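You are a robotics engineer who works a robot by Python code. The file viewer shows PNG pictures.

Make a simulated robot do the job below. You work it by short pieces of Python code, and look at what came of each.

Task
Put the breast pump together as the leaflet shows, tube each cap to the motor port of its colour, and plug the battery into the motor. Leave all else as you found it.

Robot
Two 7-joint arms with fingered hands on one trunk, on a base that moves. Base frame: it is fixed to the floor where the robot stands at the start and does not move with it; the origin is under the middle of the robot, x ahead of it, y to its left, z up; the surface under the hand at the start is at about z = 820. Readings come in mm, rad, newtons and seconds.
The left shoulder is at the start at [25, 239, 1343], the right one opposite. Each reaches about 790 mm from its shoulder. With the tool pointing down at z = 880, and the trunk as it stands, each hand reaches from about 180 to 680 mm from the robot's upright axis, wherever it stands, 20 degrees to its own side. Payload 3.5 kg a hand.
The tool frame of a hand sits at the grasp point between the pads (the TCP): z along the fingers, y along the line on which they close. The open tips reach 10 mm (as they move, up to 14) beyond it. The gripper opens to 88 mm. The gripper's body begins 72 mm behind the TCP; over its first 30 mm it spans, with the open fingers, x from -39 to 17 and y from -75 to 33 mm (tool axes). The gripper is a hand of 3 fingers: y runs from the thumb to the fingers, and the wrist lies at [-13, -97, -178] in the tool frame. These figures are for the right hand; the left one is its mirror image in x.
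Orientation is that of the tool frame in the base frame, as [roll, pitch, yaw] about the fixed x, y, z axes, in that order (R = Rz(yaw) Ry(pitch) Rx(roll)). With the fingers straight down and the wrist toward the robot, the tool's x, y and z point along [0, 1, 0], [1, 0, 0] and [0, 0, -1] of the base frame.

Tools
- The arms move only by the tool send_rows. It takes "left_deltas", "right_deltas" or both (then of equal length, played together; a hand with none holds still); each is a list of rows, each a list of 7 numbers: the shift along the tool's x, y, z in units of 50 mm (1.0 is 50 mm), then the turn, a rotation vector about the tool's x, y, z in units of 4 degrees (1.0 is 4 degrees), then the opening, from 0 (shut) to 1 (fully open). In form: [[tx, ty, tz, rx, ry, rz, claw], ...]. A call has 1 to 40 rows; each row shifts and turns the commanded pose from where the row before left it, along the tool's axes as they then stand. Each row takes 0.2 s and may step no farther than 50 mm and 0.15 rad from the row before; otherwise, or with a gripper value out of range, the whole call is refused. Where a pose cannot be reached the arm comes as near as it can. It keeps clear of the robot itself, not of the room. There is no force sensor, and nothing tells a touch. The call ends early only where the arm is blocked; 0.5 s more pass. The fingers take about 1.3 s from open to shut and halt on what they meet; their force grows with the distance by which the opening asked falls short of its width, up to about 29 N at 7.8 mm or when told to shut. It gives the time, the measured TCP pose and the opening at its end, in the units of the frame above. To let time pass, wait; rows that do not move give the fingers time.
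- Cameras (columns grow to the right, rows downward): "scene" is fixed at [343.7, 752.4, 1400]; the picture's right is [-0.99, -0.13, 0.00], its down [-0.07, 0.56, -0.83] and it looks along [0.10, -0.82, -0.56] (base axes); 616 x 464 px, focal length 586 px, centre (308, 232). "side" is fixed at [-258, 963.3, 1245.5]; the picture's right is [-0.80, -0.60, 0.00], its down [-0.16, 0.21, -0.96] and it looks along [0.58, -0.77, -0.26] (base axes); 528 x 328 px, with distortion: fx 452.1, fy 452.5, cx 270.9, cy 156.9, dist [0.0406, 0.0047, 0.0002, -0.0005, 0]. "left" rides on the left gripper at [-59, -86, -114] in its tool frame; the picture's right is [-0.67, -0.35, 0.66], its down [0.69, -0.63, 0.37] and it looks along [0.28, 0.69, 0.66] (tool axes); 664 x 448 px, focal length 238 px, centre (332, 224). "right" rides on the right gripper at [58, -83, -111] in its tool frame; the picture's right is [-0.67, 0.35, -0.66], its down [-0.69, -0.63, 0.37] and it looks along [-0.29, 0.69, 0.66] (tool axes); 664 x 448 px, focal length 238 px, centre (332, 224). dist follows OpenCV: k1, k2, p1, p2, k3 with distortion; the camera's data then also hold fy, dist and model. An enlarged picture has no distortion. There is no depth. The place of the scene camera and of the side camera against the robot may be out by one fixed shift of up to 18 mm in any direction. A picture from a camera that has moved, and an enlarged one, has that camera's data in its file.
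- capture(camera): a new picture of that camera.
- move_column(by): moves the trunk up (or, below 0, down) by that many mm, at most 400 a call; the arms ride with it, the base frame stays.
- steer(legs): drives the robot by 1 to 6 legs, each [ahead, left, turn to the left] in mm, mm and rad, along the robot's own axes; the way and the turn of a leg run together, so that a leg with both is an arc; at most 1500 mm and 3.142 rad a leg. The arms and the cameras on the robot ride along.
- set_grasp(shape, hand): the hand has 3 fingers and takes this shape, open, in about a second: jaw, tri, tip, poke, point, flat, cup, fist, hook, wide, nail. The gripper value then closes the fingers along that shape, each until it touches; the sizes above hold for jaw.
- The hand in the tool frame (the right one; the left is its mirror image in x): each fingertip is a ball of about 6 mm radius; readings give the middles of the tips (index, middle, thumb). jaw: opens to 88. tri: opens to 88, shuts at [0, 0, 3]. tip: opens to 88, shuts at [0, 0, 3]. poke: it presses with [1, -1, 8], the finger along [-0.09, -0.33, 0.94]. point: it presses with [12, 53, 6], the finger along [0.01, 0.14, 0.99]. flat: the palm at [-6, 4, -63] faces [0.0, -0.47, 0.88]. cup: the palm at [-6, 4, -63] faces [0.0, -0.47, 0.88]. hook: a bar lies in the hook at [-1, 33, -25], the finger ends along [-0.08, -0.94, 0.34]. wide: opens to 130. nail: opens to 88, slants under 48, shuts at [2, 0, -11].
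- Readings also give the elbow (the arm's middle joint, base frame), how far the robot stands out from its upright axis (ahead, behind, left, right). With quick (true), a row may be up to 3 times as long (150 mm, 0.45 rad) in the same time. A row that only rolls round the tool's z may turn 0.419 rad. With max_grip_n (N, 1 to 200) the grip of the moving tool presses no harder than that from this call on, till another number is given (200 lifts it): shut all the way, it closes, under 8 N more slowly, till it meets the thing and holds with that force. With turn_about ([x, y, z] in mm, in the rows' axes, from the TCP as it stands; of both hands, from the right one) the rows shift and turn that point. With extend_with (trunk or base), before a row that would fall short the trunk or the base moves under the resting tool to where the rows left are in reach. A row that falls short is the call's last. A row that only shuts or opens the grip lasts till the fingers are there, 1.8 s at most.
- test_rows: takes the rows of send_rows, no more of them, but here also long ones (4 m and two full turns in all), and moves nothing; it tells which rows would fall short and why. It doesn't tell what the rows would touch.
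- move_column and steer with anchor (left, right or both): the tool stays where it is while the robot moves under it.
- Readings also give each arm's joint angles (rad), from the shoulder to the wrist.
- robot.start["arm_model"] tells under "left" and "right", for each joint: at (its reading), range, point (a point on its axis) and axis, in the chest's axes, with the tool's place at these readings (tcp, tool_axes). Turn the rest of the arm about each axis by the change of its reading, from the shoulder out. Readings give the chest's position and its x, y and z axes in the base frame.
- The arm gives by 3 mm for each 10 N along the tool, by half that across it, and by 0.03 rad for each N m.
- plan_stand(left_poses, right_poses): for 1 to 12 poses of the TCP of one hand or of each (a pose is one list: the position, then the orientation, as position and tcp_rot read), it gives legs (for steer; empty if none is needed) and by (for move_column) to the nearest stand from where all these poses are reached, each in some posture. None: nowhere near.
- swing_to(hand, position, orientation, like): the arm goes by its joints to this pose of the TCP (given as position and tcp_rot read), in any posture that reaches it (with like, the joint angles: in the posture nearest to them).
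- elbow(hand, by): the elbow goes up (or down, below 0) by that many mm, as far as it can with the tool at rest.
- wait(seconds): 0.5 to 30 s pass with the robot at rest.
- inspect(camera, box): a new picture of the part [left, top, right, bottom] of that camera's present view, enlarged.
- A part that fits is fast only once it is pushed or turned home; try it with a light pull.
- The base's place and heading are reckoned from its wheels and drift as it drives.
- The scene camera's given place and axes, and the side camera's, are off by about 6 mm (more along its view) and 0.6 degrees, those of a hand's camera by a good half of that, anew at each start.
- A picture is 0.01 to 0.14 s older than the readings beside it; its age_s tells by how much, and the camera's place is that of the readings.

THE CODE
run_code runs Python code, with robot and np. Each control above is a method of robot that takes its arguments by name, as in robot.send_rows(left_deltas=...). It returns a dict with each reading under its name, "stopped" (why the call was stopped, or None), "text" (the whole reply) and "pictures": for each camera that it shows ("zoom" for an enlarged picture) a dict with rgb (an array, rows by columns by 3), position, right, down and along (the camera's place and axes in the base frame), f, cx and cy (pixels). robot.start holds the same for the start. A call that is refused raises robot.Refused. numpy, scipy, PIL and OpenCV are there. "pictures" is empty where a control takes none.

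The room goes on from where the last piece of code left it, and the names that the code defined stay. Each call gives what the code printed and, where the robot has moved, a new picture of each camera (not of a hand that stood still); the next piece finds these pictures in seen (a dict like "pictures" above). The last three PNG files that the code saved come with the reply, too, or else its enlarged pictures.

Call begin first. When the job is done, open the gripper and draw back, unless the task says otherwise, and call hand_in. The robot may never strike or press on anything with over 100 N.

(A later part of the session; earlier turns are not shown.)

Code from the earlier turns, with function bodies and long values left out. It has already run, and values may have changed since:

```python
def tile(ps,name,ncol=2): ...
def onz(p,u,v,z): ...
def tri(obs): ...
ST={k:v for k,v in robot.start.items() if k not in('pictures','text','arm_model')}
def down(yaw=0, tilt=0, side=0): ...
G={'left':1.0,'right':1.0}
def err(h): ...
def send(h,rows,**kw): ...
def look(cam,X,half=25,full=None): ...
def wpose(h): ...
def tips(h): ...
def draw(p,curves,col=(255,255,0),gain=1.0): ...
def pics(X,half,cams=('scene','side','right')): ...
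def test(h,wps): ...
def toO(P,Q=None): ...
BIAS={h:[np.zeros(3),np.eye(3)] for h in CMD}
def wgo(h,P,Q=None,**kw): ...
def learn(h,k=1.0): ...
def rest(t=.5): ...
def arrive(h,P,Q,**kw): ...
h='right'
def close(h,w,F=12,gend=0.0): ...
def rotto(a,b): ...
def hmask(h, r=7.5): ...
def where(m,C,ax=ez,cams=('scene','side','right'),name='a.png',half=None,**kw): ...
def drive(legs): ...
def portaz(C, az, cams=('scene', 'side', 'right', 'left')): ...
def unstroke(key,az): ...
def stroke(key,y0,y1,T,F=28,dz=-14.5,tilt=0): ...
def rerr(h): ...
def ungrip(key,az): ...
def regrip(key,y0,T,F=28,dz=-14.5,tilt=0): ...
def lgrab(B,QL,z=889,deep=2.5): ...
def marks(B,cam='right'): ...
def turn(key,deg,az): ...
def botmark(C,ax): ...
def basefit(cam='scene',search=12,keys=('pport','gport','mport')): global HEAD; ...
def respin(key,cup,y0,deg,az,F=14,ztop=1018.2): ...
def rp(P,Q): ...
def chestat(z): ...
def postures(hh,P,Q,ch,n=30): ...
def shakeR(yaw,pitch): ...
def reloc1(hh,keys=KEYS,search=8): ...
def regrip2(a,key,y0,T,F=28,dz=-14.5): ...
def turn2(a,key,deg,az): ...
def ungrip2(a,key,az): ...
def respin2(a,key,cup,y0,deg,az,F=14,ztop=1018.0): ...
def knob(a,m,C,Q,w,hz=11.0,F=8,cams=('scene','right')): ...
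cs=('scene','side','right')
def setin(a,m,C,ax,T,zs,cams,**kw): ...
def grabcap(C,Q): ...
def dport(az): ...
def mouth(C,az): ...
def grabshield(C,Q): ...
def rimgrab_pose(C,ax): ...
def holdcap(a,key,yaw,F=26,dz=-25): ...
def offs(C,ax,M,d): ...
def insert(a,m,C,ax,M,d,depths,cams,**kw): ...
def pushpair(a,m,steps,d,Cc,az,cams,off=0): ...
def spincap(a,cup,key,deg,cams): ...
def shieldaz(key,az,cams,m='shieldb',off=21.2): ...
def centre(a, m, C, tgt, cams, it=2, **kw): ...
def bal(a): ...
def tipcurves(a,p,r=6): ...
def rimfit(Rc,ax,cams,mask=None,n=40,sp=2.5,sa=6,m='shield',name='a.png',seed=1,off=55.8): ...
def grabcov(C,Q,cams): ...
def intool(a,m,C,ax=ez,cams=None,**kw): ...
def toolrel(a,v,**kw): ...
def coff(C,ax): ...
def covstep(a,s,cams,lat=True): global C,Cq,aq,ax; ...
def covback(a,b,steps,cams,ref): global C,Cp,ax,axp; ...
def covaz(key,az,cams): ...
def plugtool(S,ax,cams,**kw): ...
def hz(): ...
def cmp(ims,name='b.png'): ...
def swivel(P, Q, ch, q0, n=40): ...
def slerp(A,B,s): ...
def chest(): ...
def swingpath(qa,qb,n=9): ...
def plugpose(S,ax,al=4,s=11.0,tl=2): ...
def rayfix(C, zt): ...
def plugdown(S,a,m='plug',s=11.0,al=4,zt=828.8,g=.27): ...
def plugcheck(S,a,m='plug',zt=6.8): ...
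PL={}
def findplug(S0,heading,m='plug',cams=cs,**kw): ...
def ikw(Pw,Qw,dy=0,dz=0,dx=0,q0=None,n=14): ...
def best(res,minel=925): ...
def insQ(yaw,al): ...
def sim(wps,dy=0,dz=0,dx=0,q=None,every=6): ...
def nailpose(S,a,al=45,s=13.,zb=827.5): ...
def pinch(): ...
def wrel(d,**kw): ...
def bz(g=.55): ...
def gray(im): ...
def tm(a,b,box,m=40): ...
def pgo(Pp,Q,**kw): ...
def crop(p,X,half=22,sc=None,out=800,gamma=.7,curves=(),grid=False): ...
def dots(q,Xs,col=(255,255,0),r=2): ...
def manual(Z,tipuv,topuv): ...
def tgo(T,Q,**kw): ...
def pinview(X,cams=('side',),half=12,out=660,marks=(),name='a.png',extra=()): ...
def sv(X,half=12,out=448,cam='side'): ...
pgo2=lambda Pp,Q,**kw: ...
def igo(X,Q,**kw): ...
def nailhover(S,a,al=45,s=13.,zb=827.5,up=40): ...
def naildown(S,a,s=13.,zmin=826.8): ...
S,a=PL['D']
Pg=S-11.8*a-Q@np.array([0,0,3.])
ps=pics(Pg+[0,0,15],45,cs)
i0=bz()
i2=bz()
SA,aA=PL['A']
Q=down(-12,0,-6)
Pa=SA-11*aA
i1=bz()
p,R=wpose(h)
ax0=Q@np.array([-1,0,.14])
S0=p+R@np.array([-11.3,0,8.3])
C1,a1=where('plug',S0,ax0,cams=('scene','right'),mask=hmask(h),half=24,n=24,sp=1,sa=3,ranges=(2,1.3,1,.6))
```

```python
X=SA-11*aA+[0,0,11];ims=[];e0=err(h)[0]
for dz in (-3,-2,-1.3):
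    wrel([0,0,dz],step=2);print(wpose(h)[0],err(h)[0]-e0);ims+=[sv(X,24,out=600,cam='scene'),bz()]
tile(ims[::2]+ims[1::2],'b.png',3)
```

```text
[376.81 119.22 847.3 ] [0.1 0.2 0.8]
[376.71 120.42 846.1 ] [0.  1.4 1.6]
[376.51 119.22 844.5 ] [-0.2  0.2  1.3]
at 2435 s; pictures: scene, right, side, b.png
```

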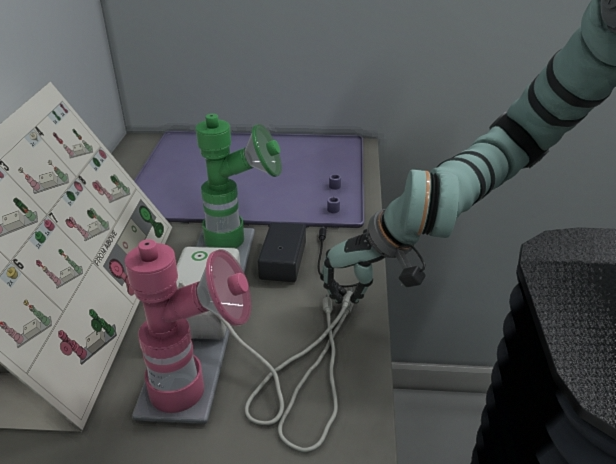

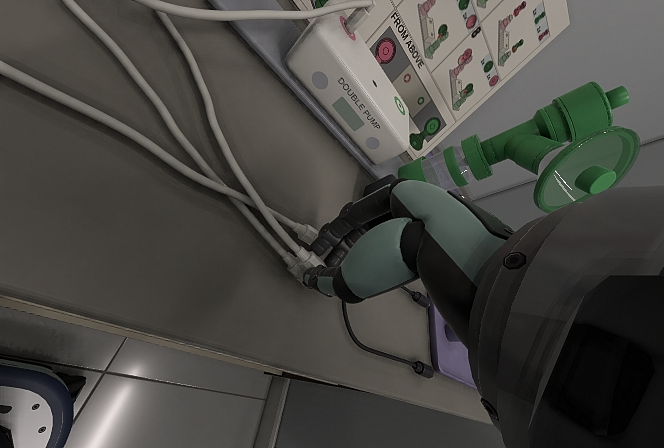

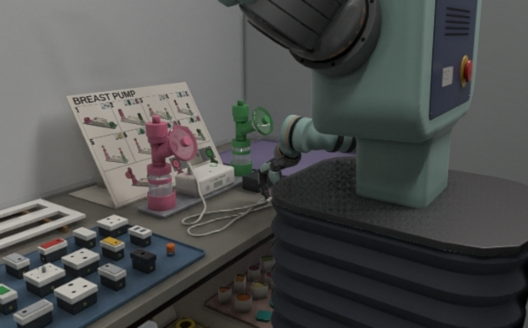

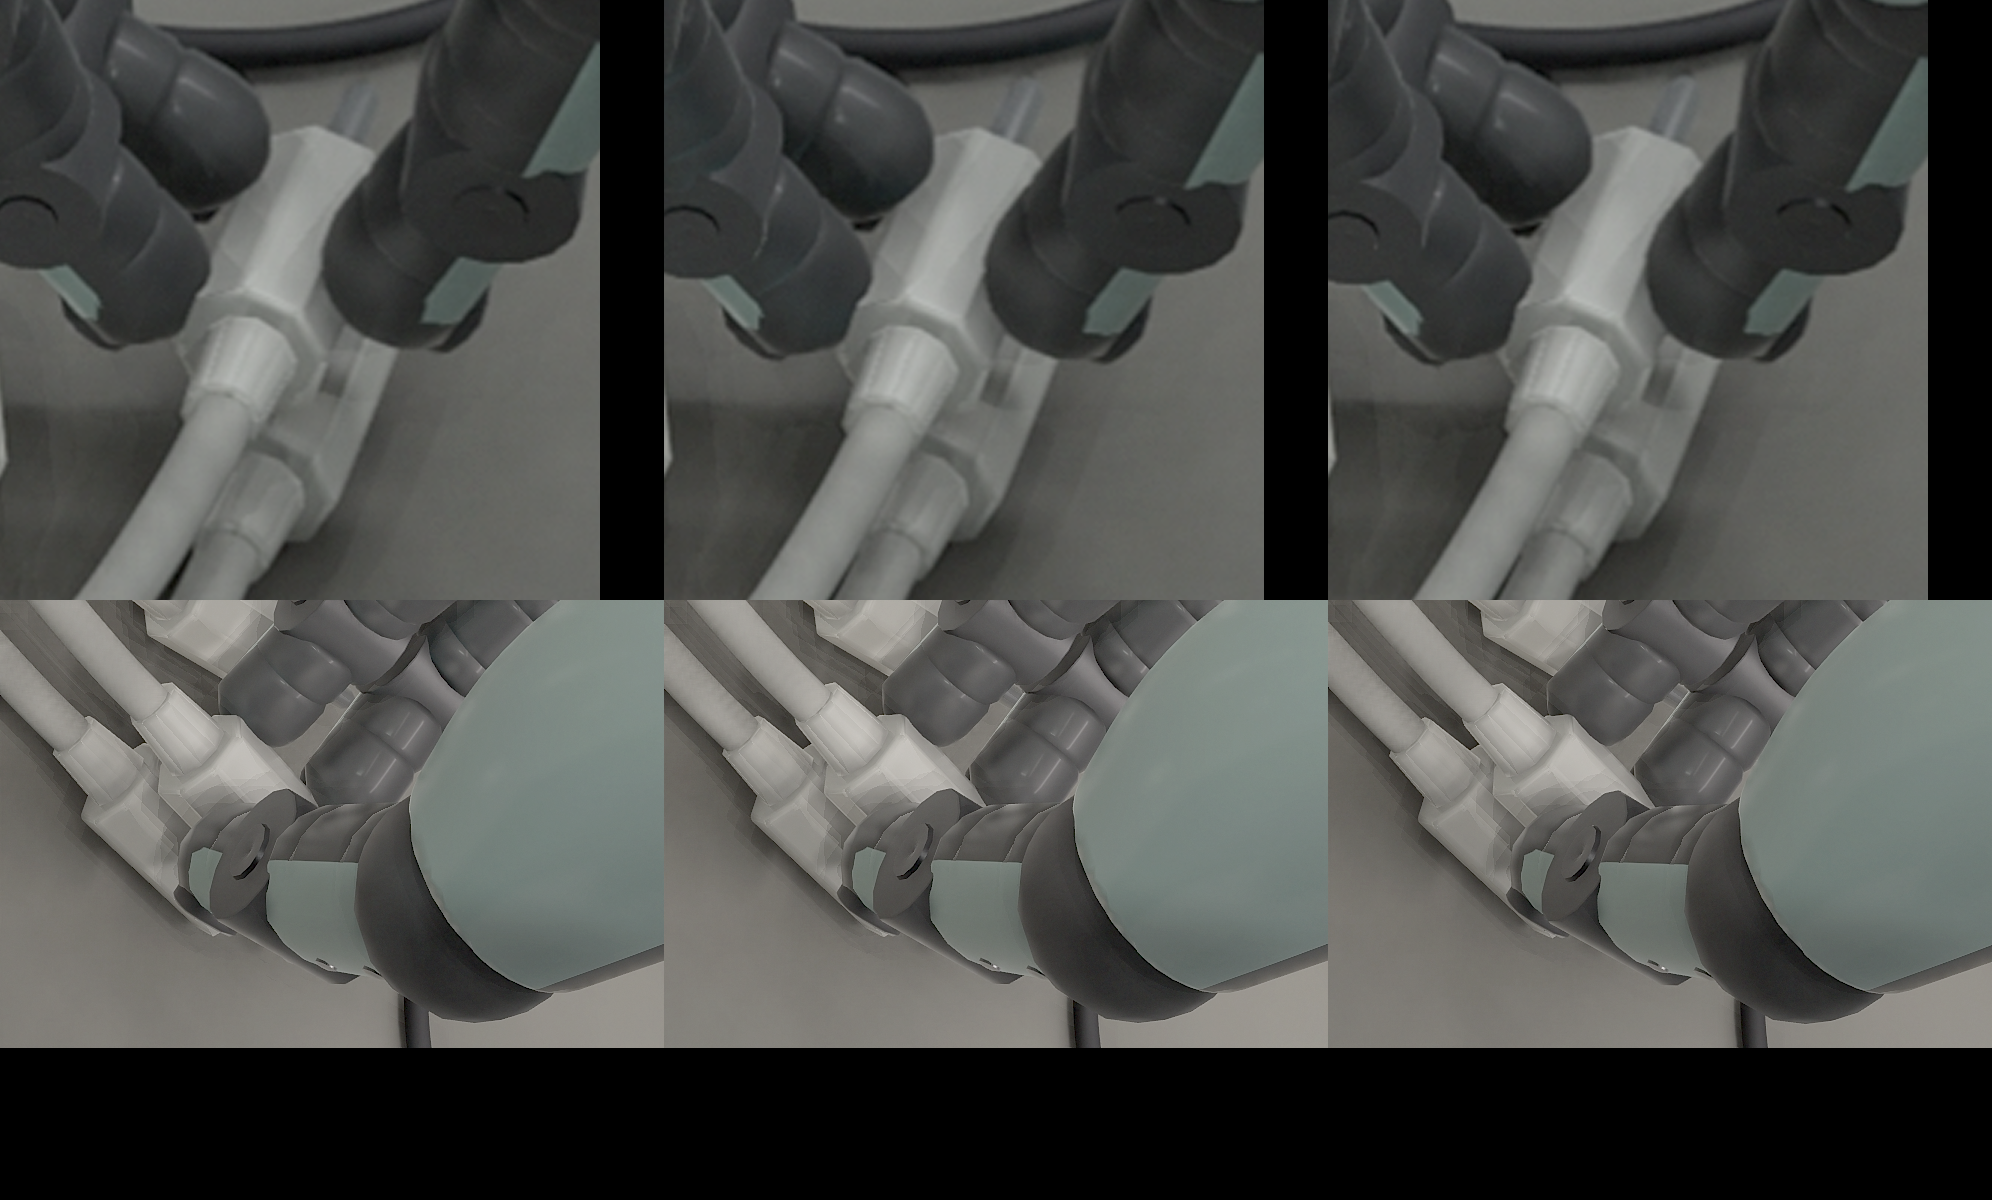

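```python
lat=np.array([-aA[1],aA[0],0]);print(lat)
wrel([0,0,3.2],step=2);wrel(-2.7*lat,step=2);wrel([0,0,-2.2],step=2);print(wpose(h)[0],err(h)[0]-e0)
ims=[sv(X,24,out=600,cam='scene'),bz()]
send(h,[[0,0,0,0,0,0,float(g)] for g in (.05,.09,.12,.14,.15,.15,.15)]);G[h]=.15;rest();print(ST['right_width'],ST['right_fingertips'])
ims+=[sv(X,24,out=600,cam='scene'),bz()]
tile(ims[::2]+ims[1::2],'b.png',2)
```

```text
[ 0.98 -0.19  0.  ]
[373.3  118.82 845.3 ] [-0.75 -0.72  1.1 ]
12.5 [[8.3, 13.2, 3.4], [-7.6, 10.6, 1.6], [-0.5, -11.3, 2.3]]
at 2441 s; pictures: scene, right, side, b.png
```

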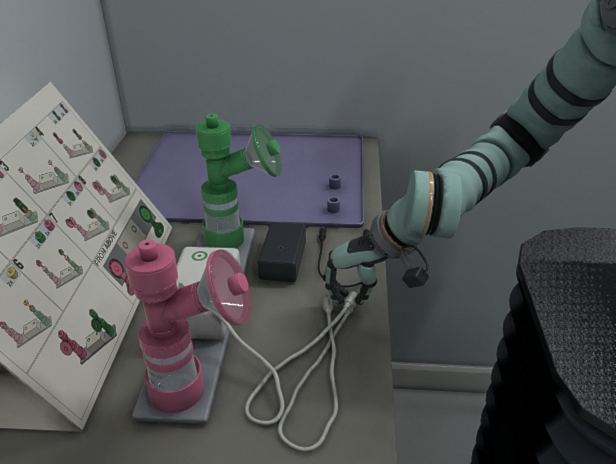

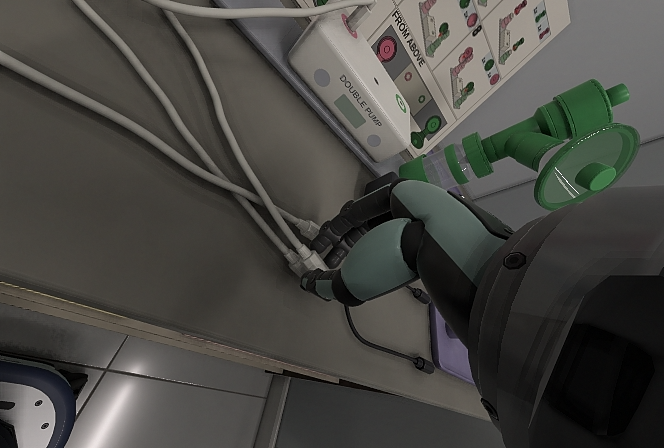

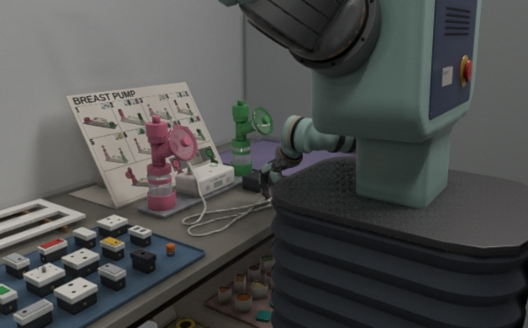

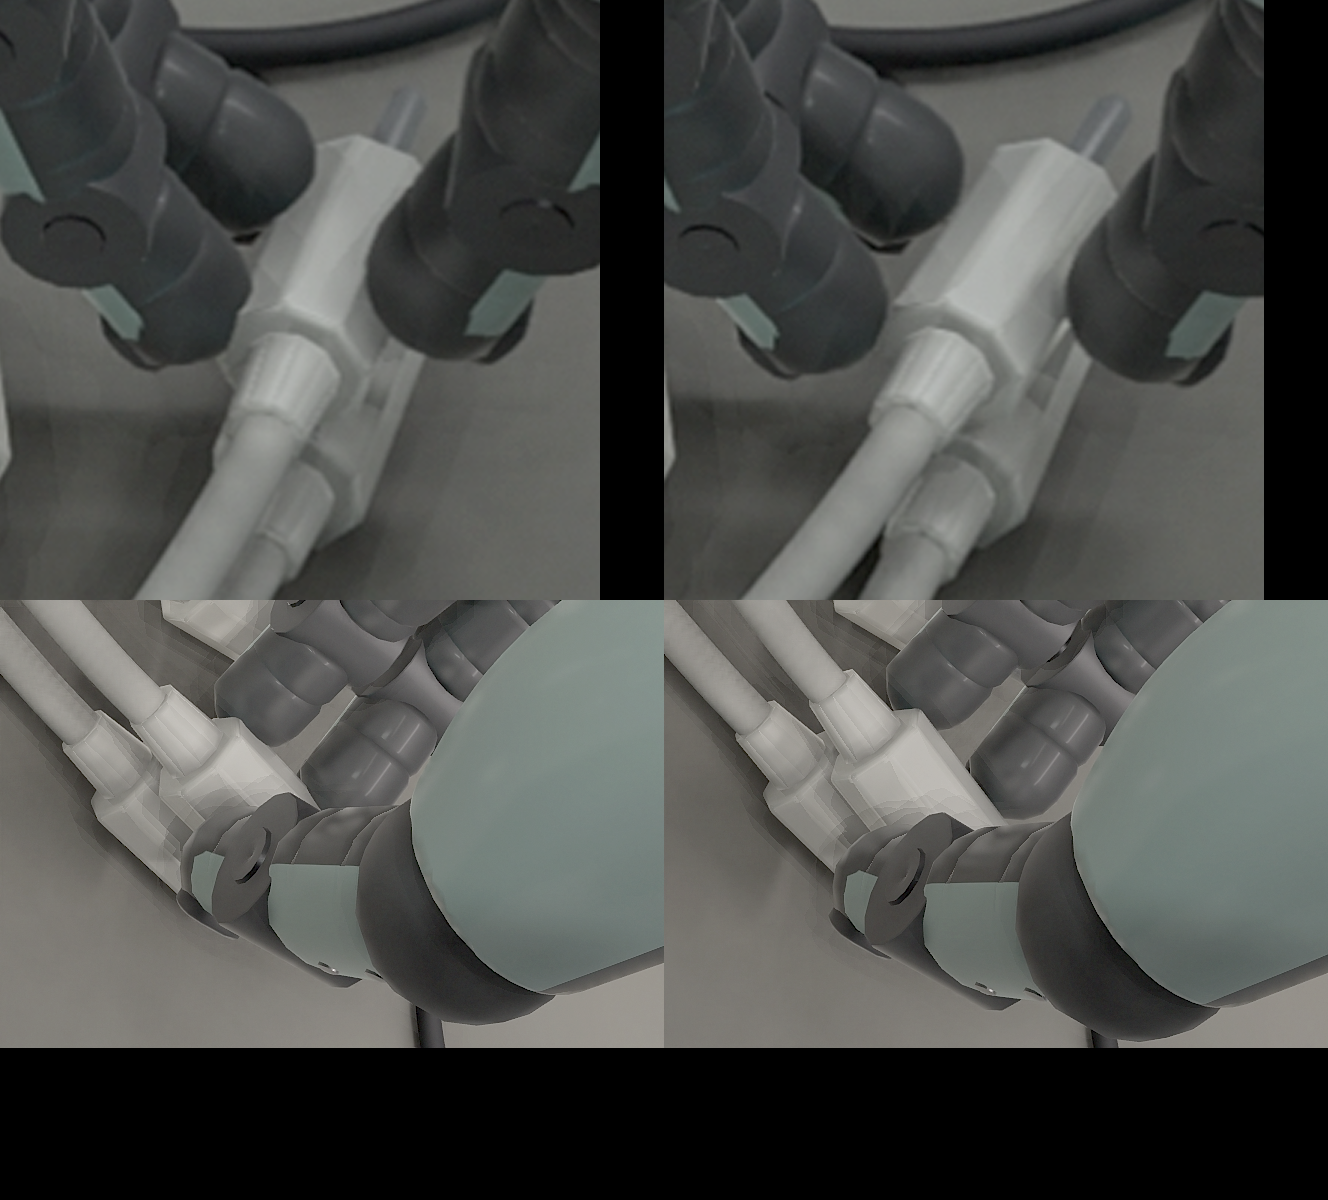

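```python
send(h,[[0,0,0,0,0,0,float(g)] for g in (.18,.22,.25,.25)]);G[h]=.25;rest();print(ST['right_width'],ST['right_fingertips'])
Z=[crop(look('scene',X,24),X,24,out=800),crop(look('right',X,24),X,24,out=800)]
hd=np.radians(-20);a0=np.array([np.sin(hd),-np.cos(hd),0]);S0=X+[-1,0,0]+12*a0
C1,a1=where('plug',S0,a0,cams=('scene','right'),mask=hmask(h),half=24,n=40,sp=1.5,sa=3,fixz=True,ranges=(2,1.3,1,.6))
tile([dots(q,[C1+13.6*a1,C1,C1-22*a1,C1-29.5*a1]) for q in Z],'b.png',2)
```

```text
21.3 [[7.9, 17.2, 3.1], [-7.0, 16.6, 3.4], [-0.6, -16.2, 2.6]]
plug score 49/118 C [371.26 109.91 836.38] ax [-30.09 -59.8   -2.35]
at 2443 s; pictures: scene, right, side, a.png, b.png
```

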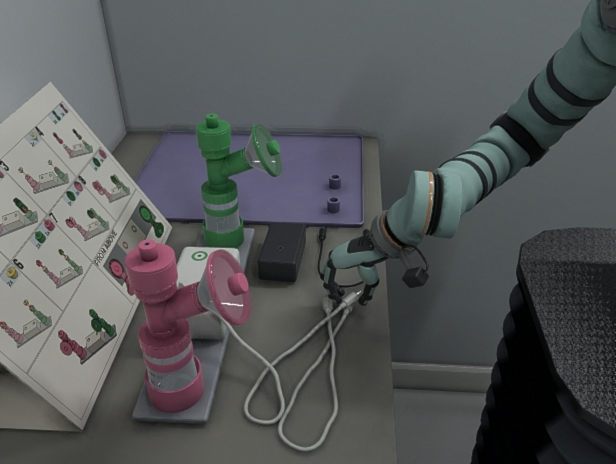

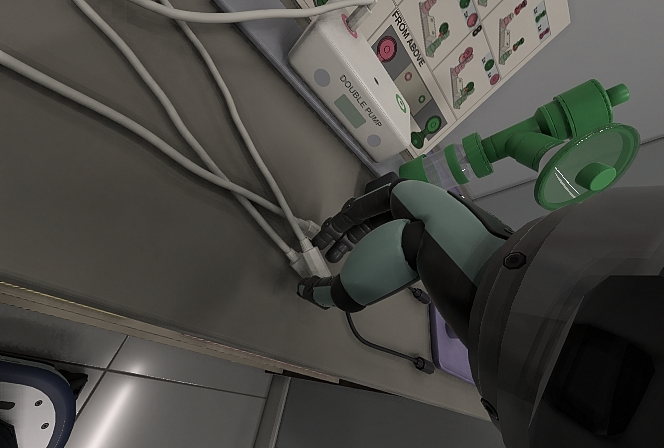

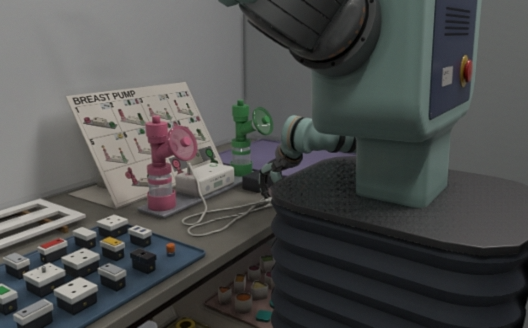

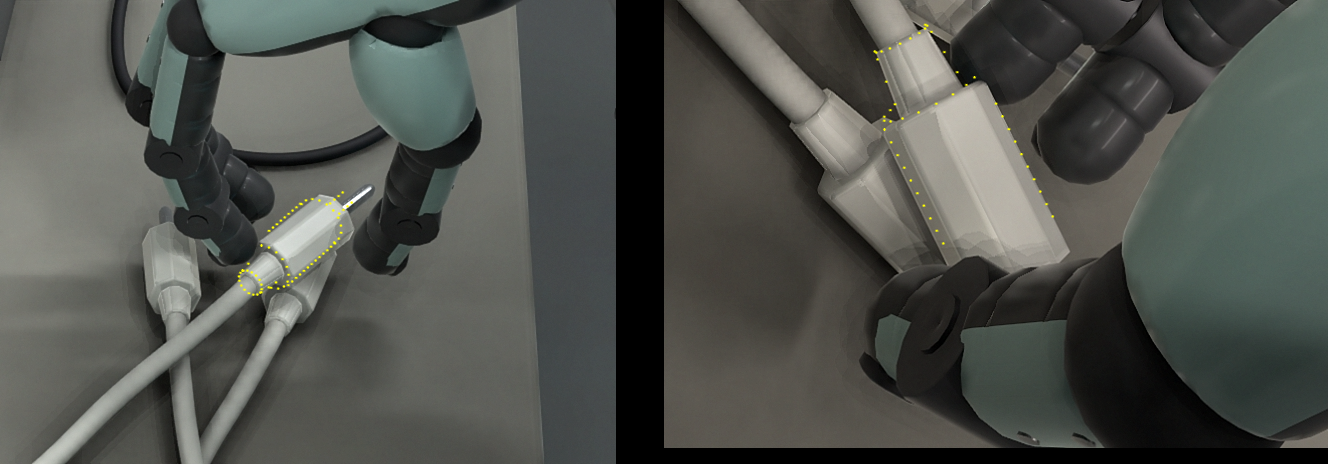

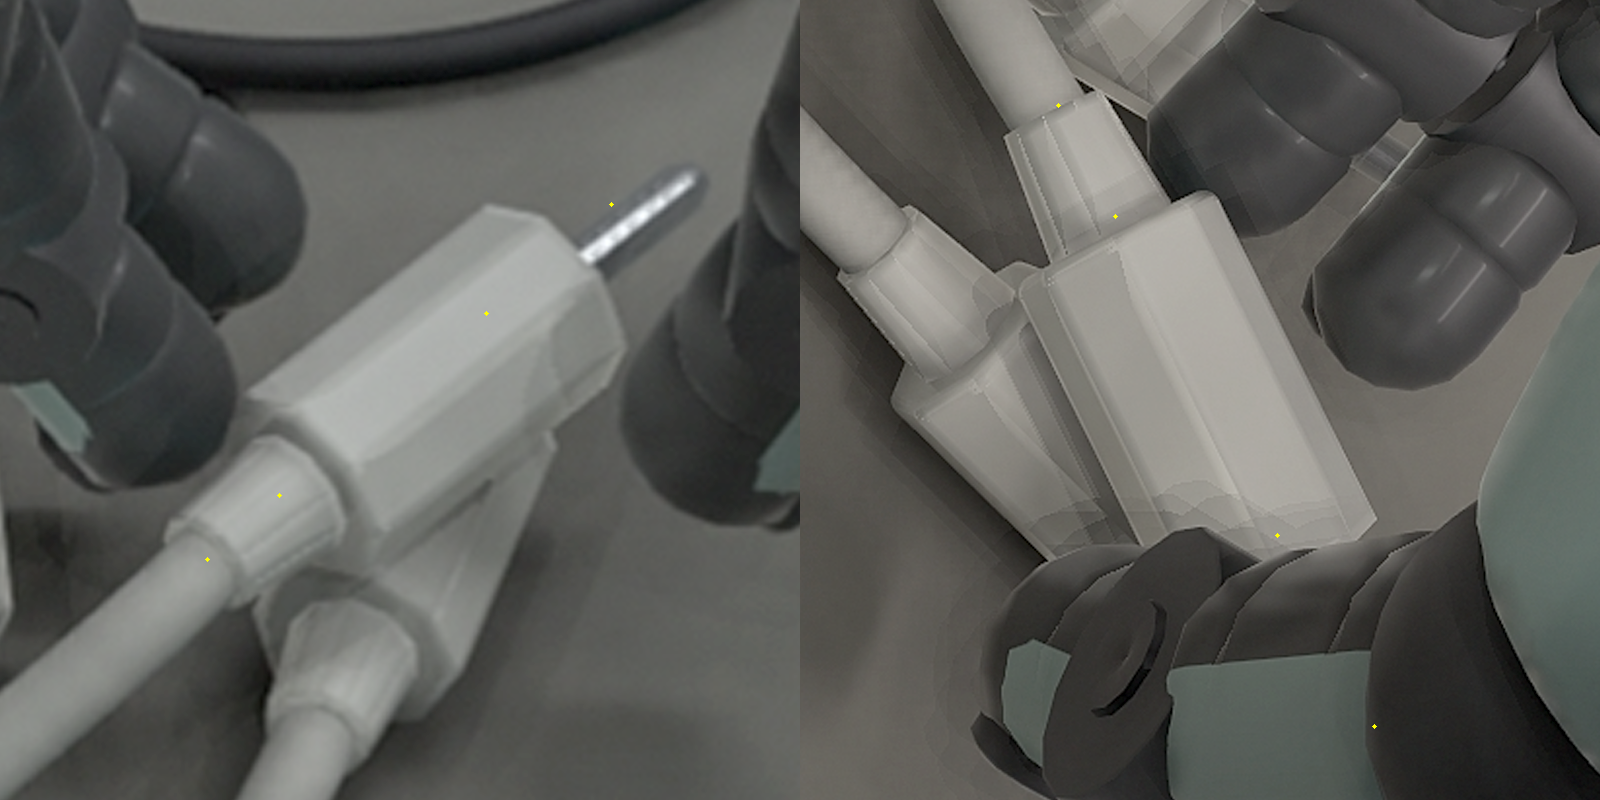

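```python
T=onz(Z[0],688,186,836.2);U=onz(Z[0],205,558,836.2);a0=(T-U)/np.linalg.norm(T-U);print(T,U,np.linalg.norm(T-U),np.degrees(np.arctan2(a0[0],-a0[1])))
U2,e=tri([(Z[0],205,558),(Z[1],253,112)]);print(U2,e)
C1,a1=where('plug',U+29.5*a0,a0,cams=('scene','right'),mask=hmask(h),half=24,n=30,sp=.8,sa=2,ranges=(1.3,1,.6))
tile([dots(q,[C1+12.5*a1,C1,C1-22*a1,C1-29.5*a1]) for q in Z],'b.png',2)
```

```text
[359.87  96.27 836.2 ] [386.32 133.73 836.2 ] 45.8526516068522 -35.21763404778192
[386.12 134.96 836.96] [0.28 0.28]
plug score 67/113 C [367.75 111.45 839.62] ax [-38.55 -50.78   6.13]
at 2443 s; pictures: a.png, b.png
```

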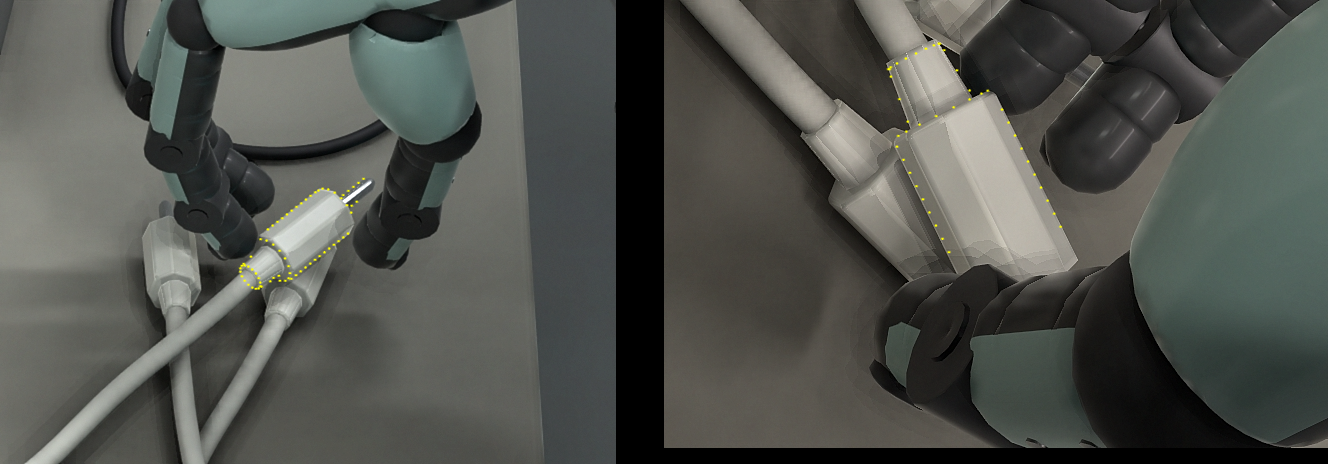

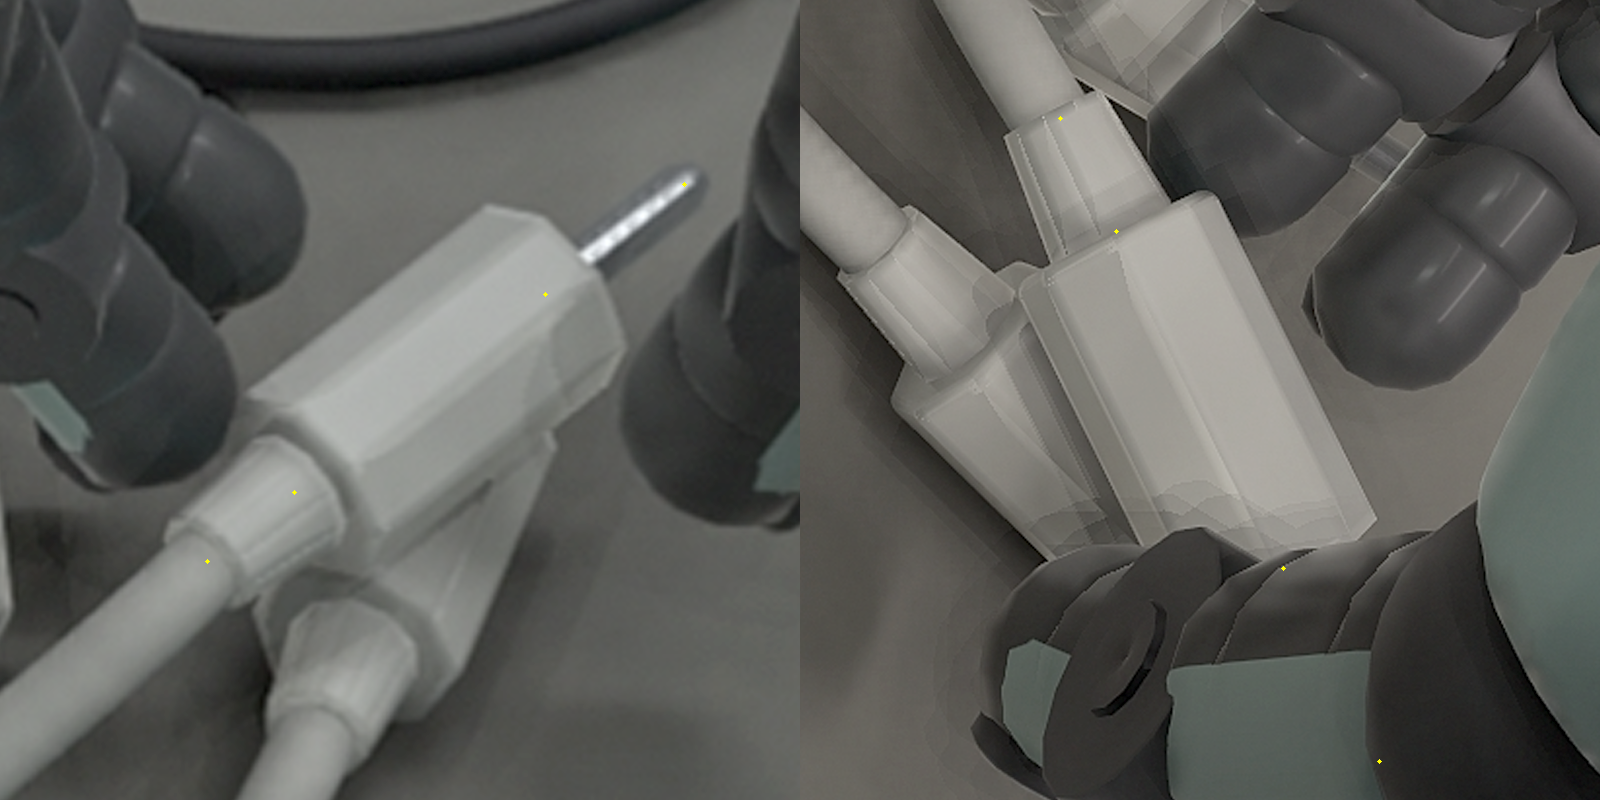

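```python
def tripose(S,a,tilt=20,al=6,s=11.,dep=0.):
    ah=np.r_[a[:2],0]/np.linalg.norm(a[:2]);yaw=np.degrees(np.arctan2(a[0],-a[1]))
    Q=rotto(ah,a)@down(yaw,tilt,-al);return S-s*a-Q@np.array([.2,.3,3.-dep]),Q
SD,aD=C1,a1
P1,Q1=tripose(SD,aD,0,dep=-4);P2,Q2=tripose(SD,aD,20,dep=-4);P3,Q3=tripose(SD,aD,20)
print(wpose(h)[0],P1,P2,P3,test(h,[toO(P1,Q1),toO(P2,Q2),toO(P3,Q3)]))
wgo(h,P1,Q1,step=2,astep=2.5,quiet=True);rest();i0=bz();learn(h)
arrive(h,P2+[0,0,1],Q2,step=2,astep=2.5);i1=bz()
Z=[crop(look('scene',X,24),X,24,out=660),crop(look('right',X,24),X,24,out=660)]
C2,a2=where('plug',SD,aD,cams=('scene','right'),mask=hmask(h),half=24,n=30,sp=.8,sa=2,ranges=(2,1.3,1,.6));p,R=wpose(h);print(R.T@(C2-p),R.T@a2)
tile([i0,i1],'b.png',2)
```

```text
[372.31 119.22 843.8 ] [375.17 121.16 845.33] [373.29 122.6  844.81] [373.84 121.11 841.14] every row is in reach
right arrived [373.51 123.02 845.8 ] off [ 0.22  0.42 -0.01] [-0.02  0.03 -0.1 ] elb [111.0, -6.5, 963.8]
plug score 39/136 C [368.21 108.89 839.95] ax [-32.91 -54.72  11.32]
[-12.65   1.95   9.91] [-0.99  0.12  0.05]
at 2450 s; pictures: scene, right, side, a.png, b.png
```

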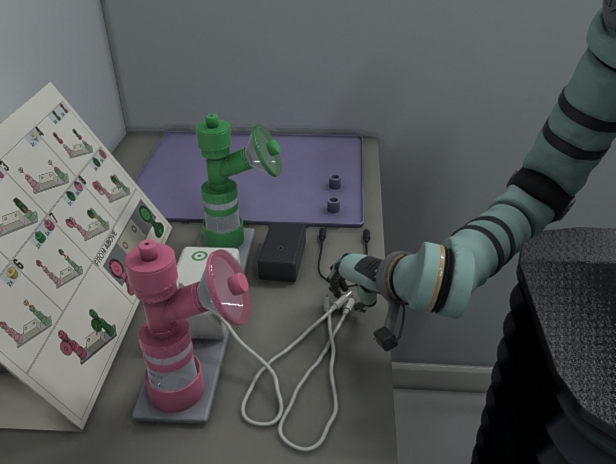

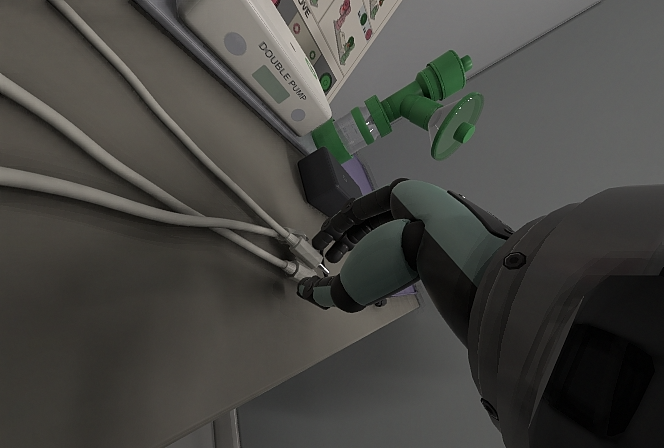

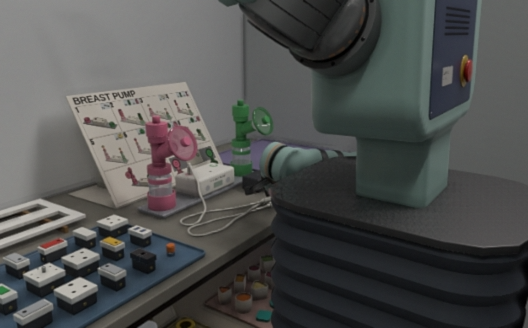

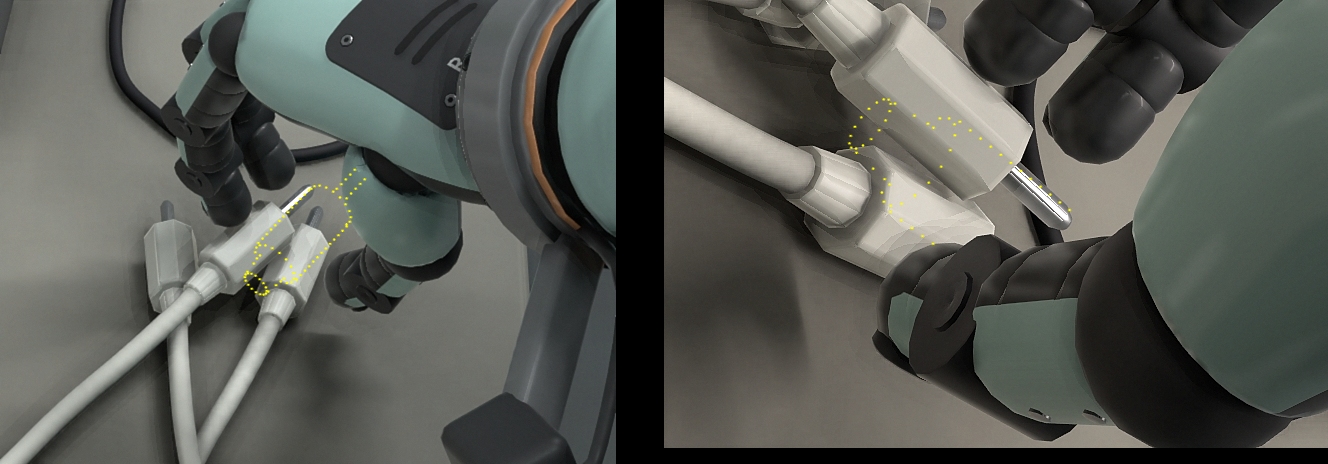

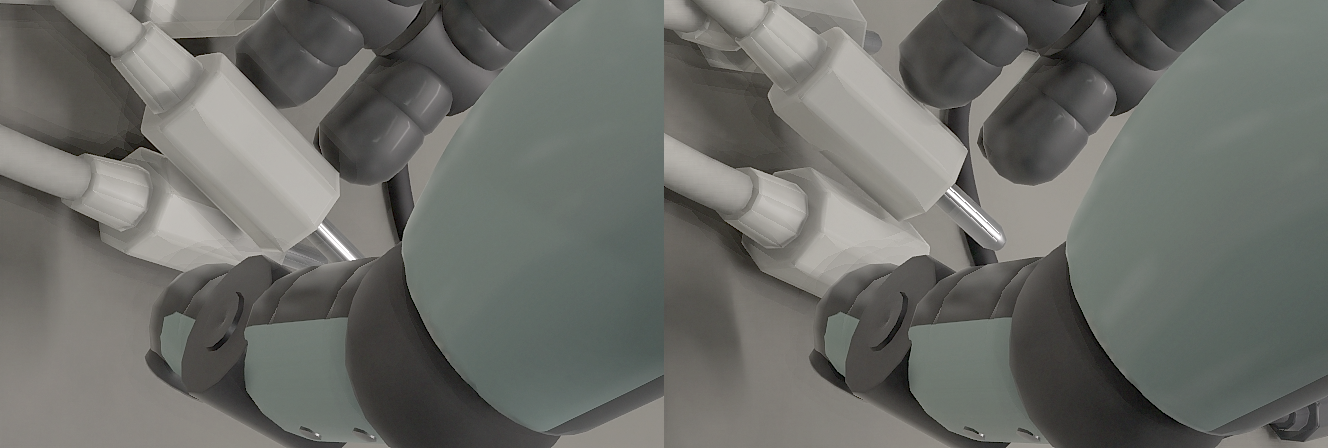

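```python
X=np.array([385,122,833.]);Z=[crop(look('scene',X,30),X,30,out=800),crop(look('right',X,30),X,30,out=800)]
tile(Z,'b.png',2)
```

```text
at 2450 s; pictures: b.png
```

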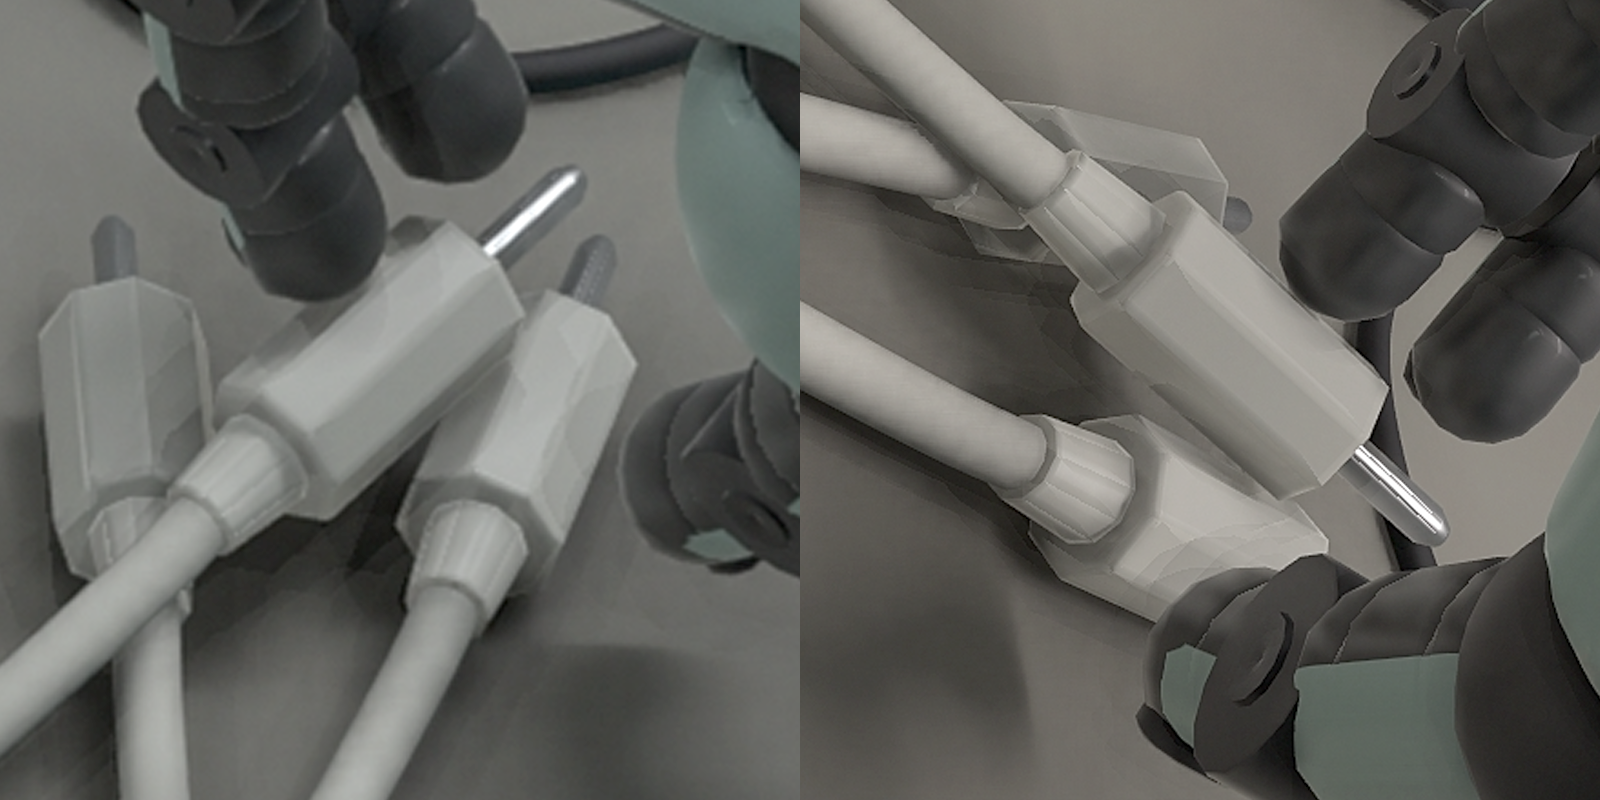

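```python
T,ax=manual(Z,[(565,186),(625,520)],[(200,523),(255,185)])
C1,a1=where('plug',T-12.5*ax,ax,cams=('scene','right'),mask=hmask(h),half=24,n=20,sp=.6,sa=1.5,ranges=(1.3,1,.6));p,R=wpose(h);print(R.T@(C1-p),R.T@a1,tips(h))
```

```text
tip [374.32 105.93 841.23] [0.36 0.36] top [398.33 138.1  834.09] [0.41 0.41] len 40.776334813265635 tilt [-36.08 -52.09] | tool tip [-11.17   8.66  10.67] ax [-1.    0.06  0.05]
plug score 84/150 C [381.3  114.61 838.53] ax [-35.78 -52.68   9.23]
[ 0.28  8.13 10.87] [-1.    0.06  0.07] [[391.98 118.04 847.18]
 [382.   107.26 849.75]
 [361.26 130.71 838.03]]
at 2450 s; pictures: a.png
```

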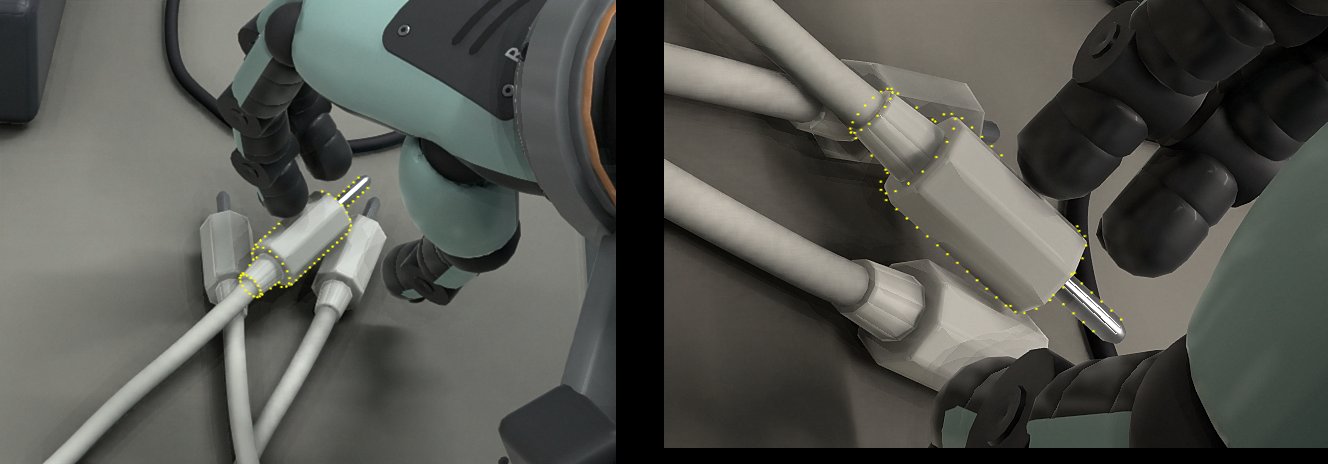

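```python
SD,aD=(C1+T-12.5*ax)/2,(a1+ax)/np.linalg.norm(a1+ax)
P1,Q1=tripose(SD,aD,8,al=3,dep=-10);P3,Q3=tripose(SD,aD,8,al=3,dep=-1.)
wrel([0,0,4],step=2);arrive(h,P1+[0,0,2],Q1,step=3,astep=2.5);e0=err(h)[0];i0=bz()
send(h,[[0,0,0,0,0,0,.21]]*3);G[h]=.21
wgo(h,P3,Q3,step=2,quiet=True);rest();print(wpose(h)[0]-P3,err(h)[0]-e0,tips(h),ST['right_width'])
X=SD-11*aD;tile([sv(X,26,out=660,cam='scene'),sv(X,26,out=660,cam='right'),i0],'b.png',3)
```

```text
right arrived [388.41 127.81 851.1 ] off [ 0.6   0.53 -0.4 ] [-0.01  0.04 -0.03] elb [124.0, 0.4, 964.6]
[ 0.25 -1.05  1.69] [-0.04 -1.32  1.89] [[405.21 120.9  840.41]
 [396.05 109.47 843.68]
 [374.78 132.79 838.21]] 18.6
at 2458 s; pictures: scene, right, side, b.png
```

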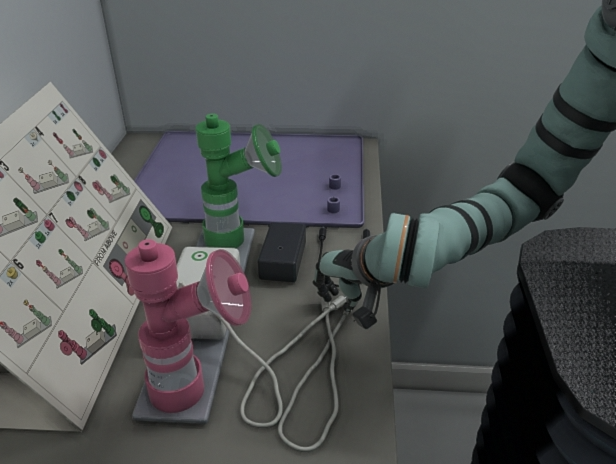

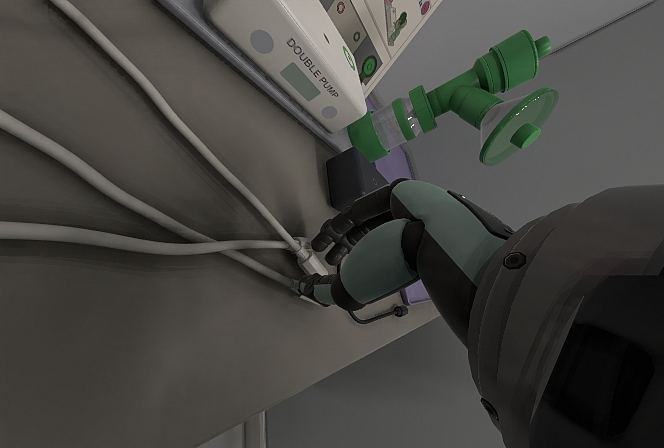

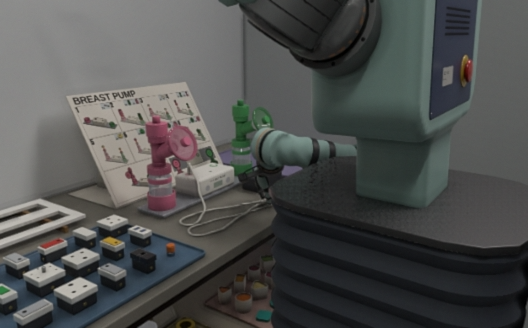

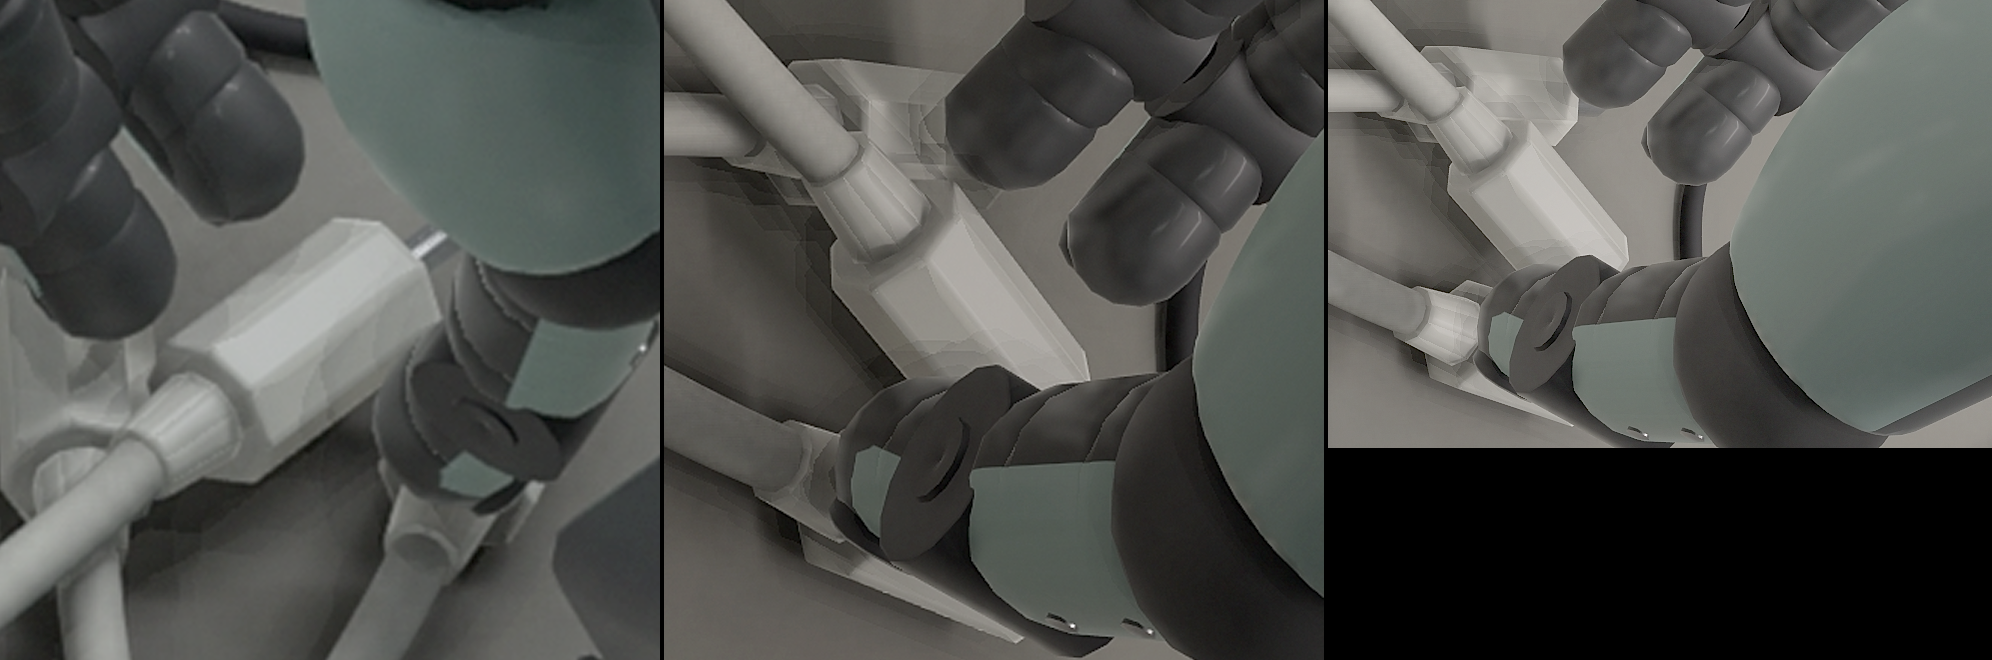

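```python
wrel([0,0,1.0],step=2)
close(h,11.5,F=5);i0=bz()
wrel([0,0,9],step=3)
PL['A']=findplug(SA,-11,cams=('scene','right'),mask=hmask(h),sp=1.5,fixz=True,name='c.png')
Q=down(-18,0,-4);p,R=wpose(h);wgo(h,[380,120,852],Q,step=3,astep=2.5,quiet=True);rest();i1=bz();print(ST['right_width'],ST['right_fingertips'])
p,R=wpose(h);X=p+R@np.array([0,0,6.]);Z=[crop(look('scene',X,26),X,26,out=800),crop(look('right',X,26),X,26,out=800)]
tile(Z,'a.png',2);tile([i0,i1],'b.png',2)
```

```text
right closed 0.0 [[7.1, 6.4, 2.9], [-6.8, 3.9, 3.8], [0.4, -6.1, 1.8]]
plug score 58/156 C [367.26 108.09 825.38] ax [-17.48 -72.52   0.16]
0.0 [[7.2, 2.4, 4.5], [-7.4, 2.3, 2.7], [0.2, -4.2, 2.0]]
at 2466 s; pictures: scene, right, side, c.png, a.png, b.png
```

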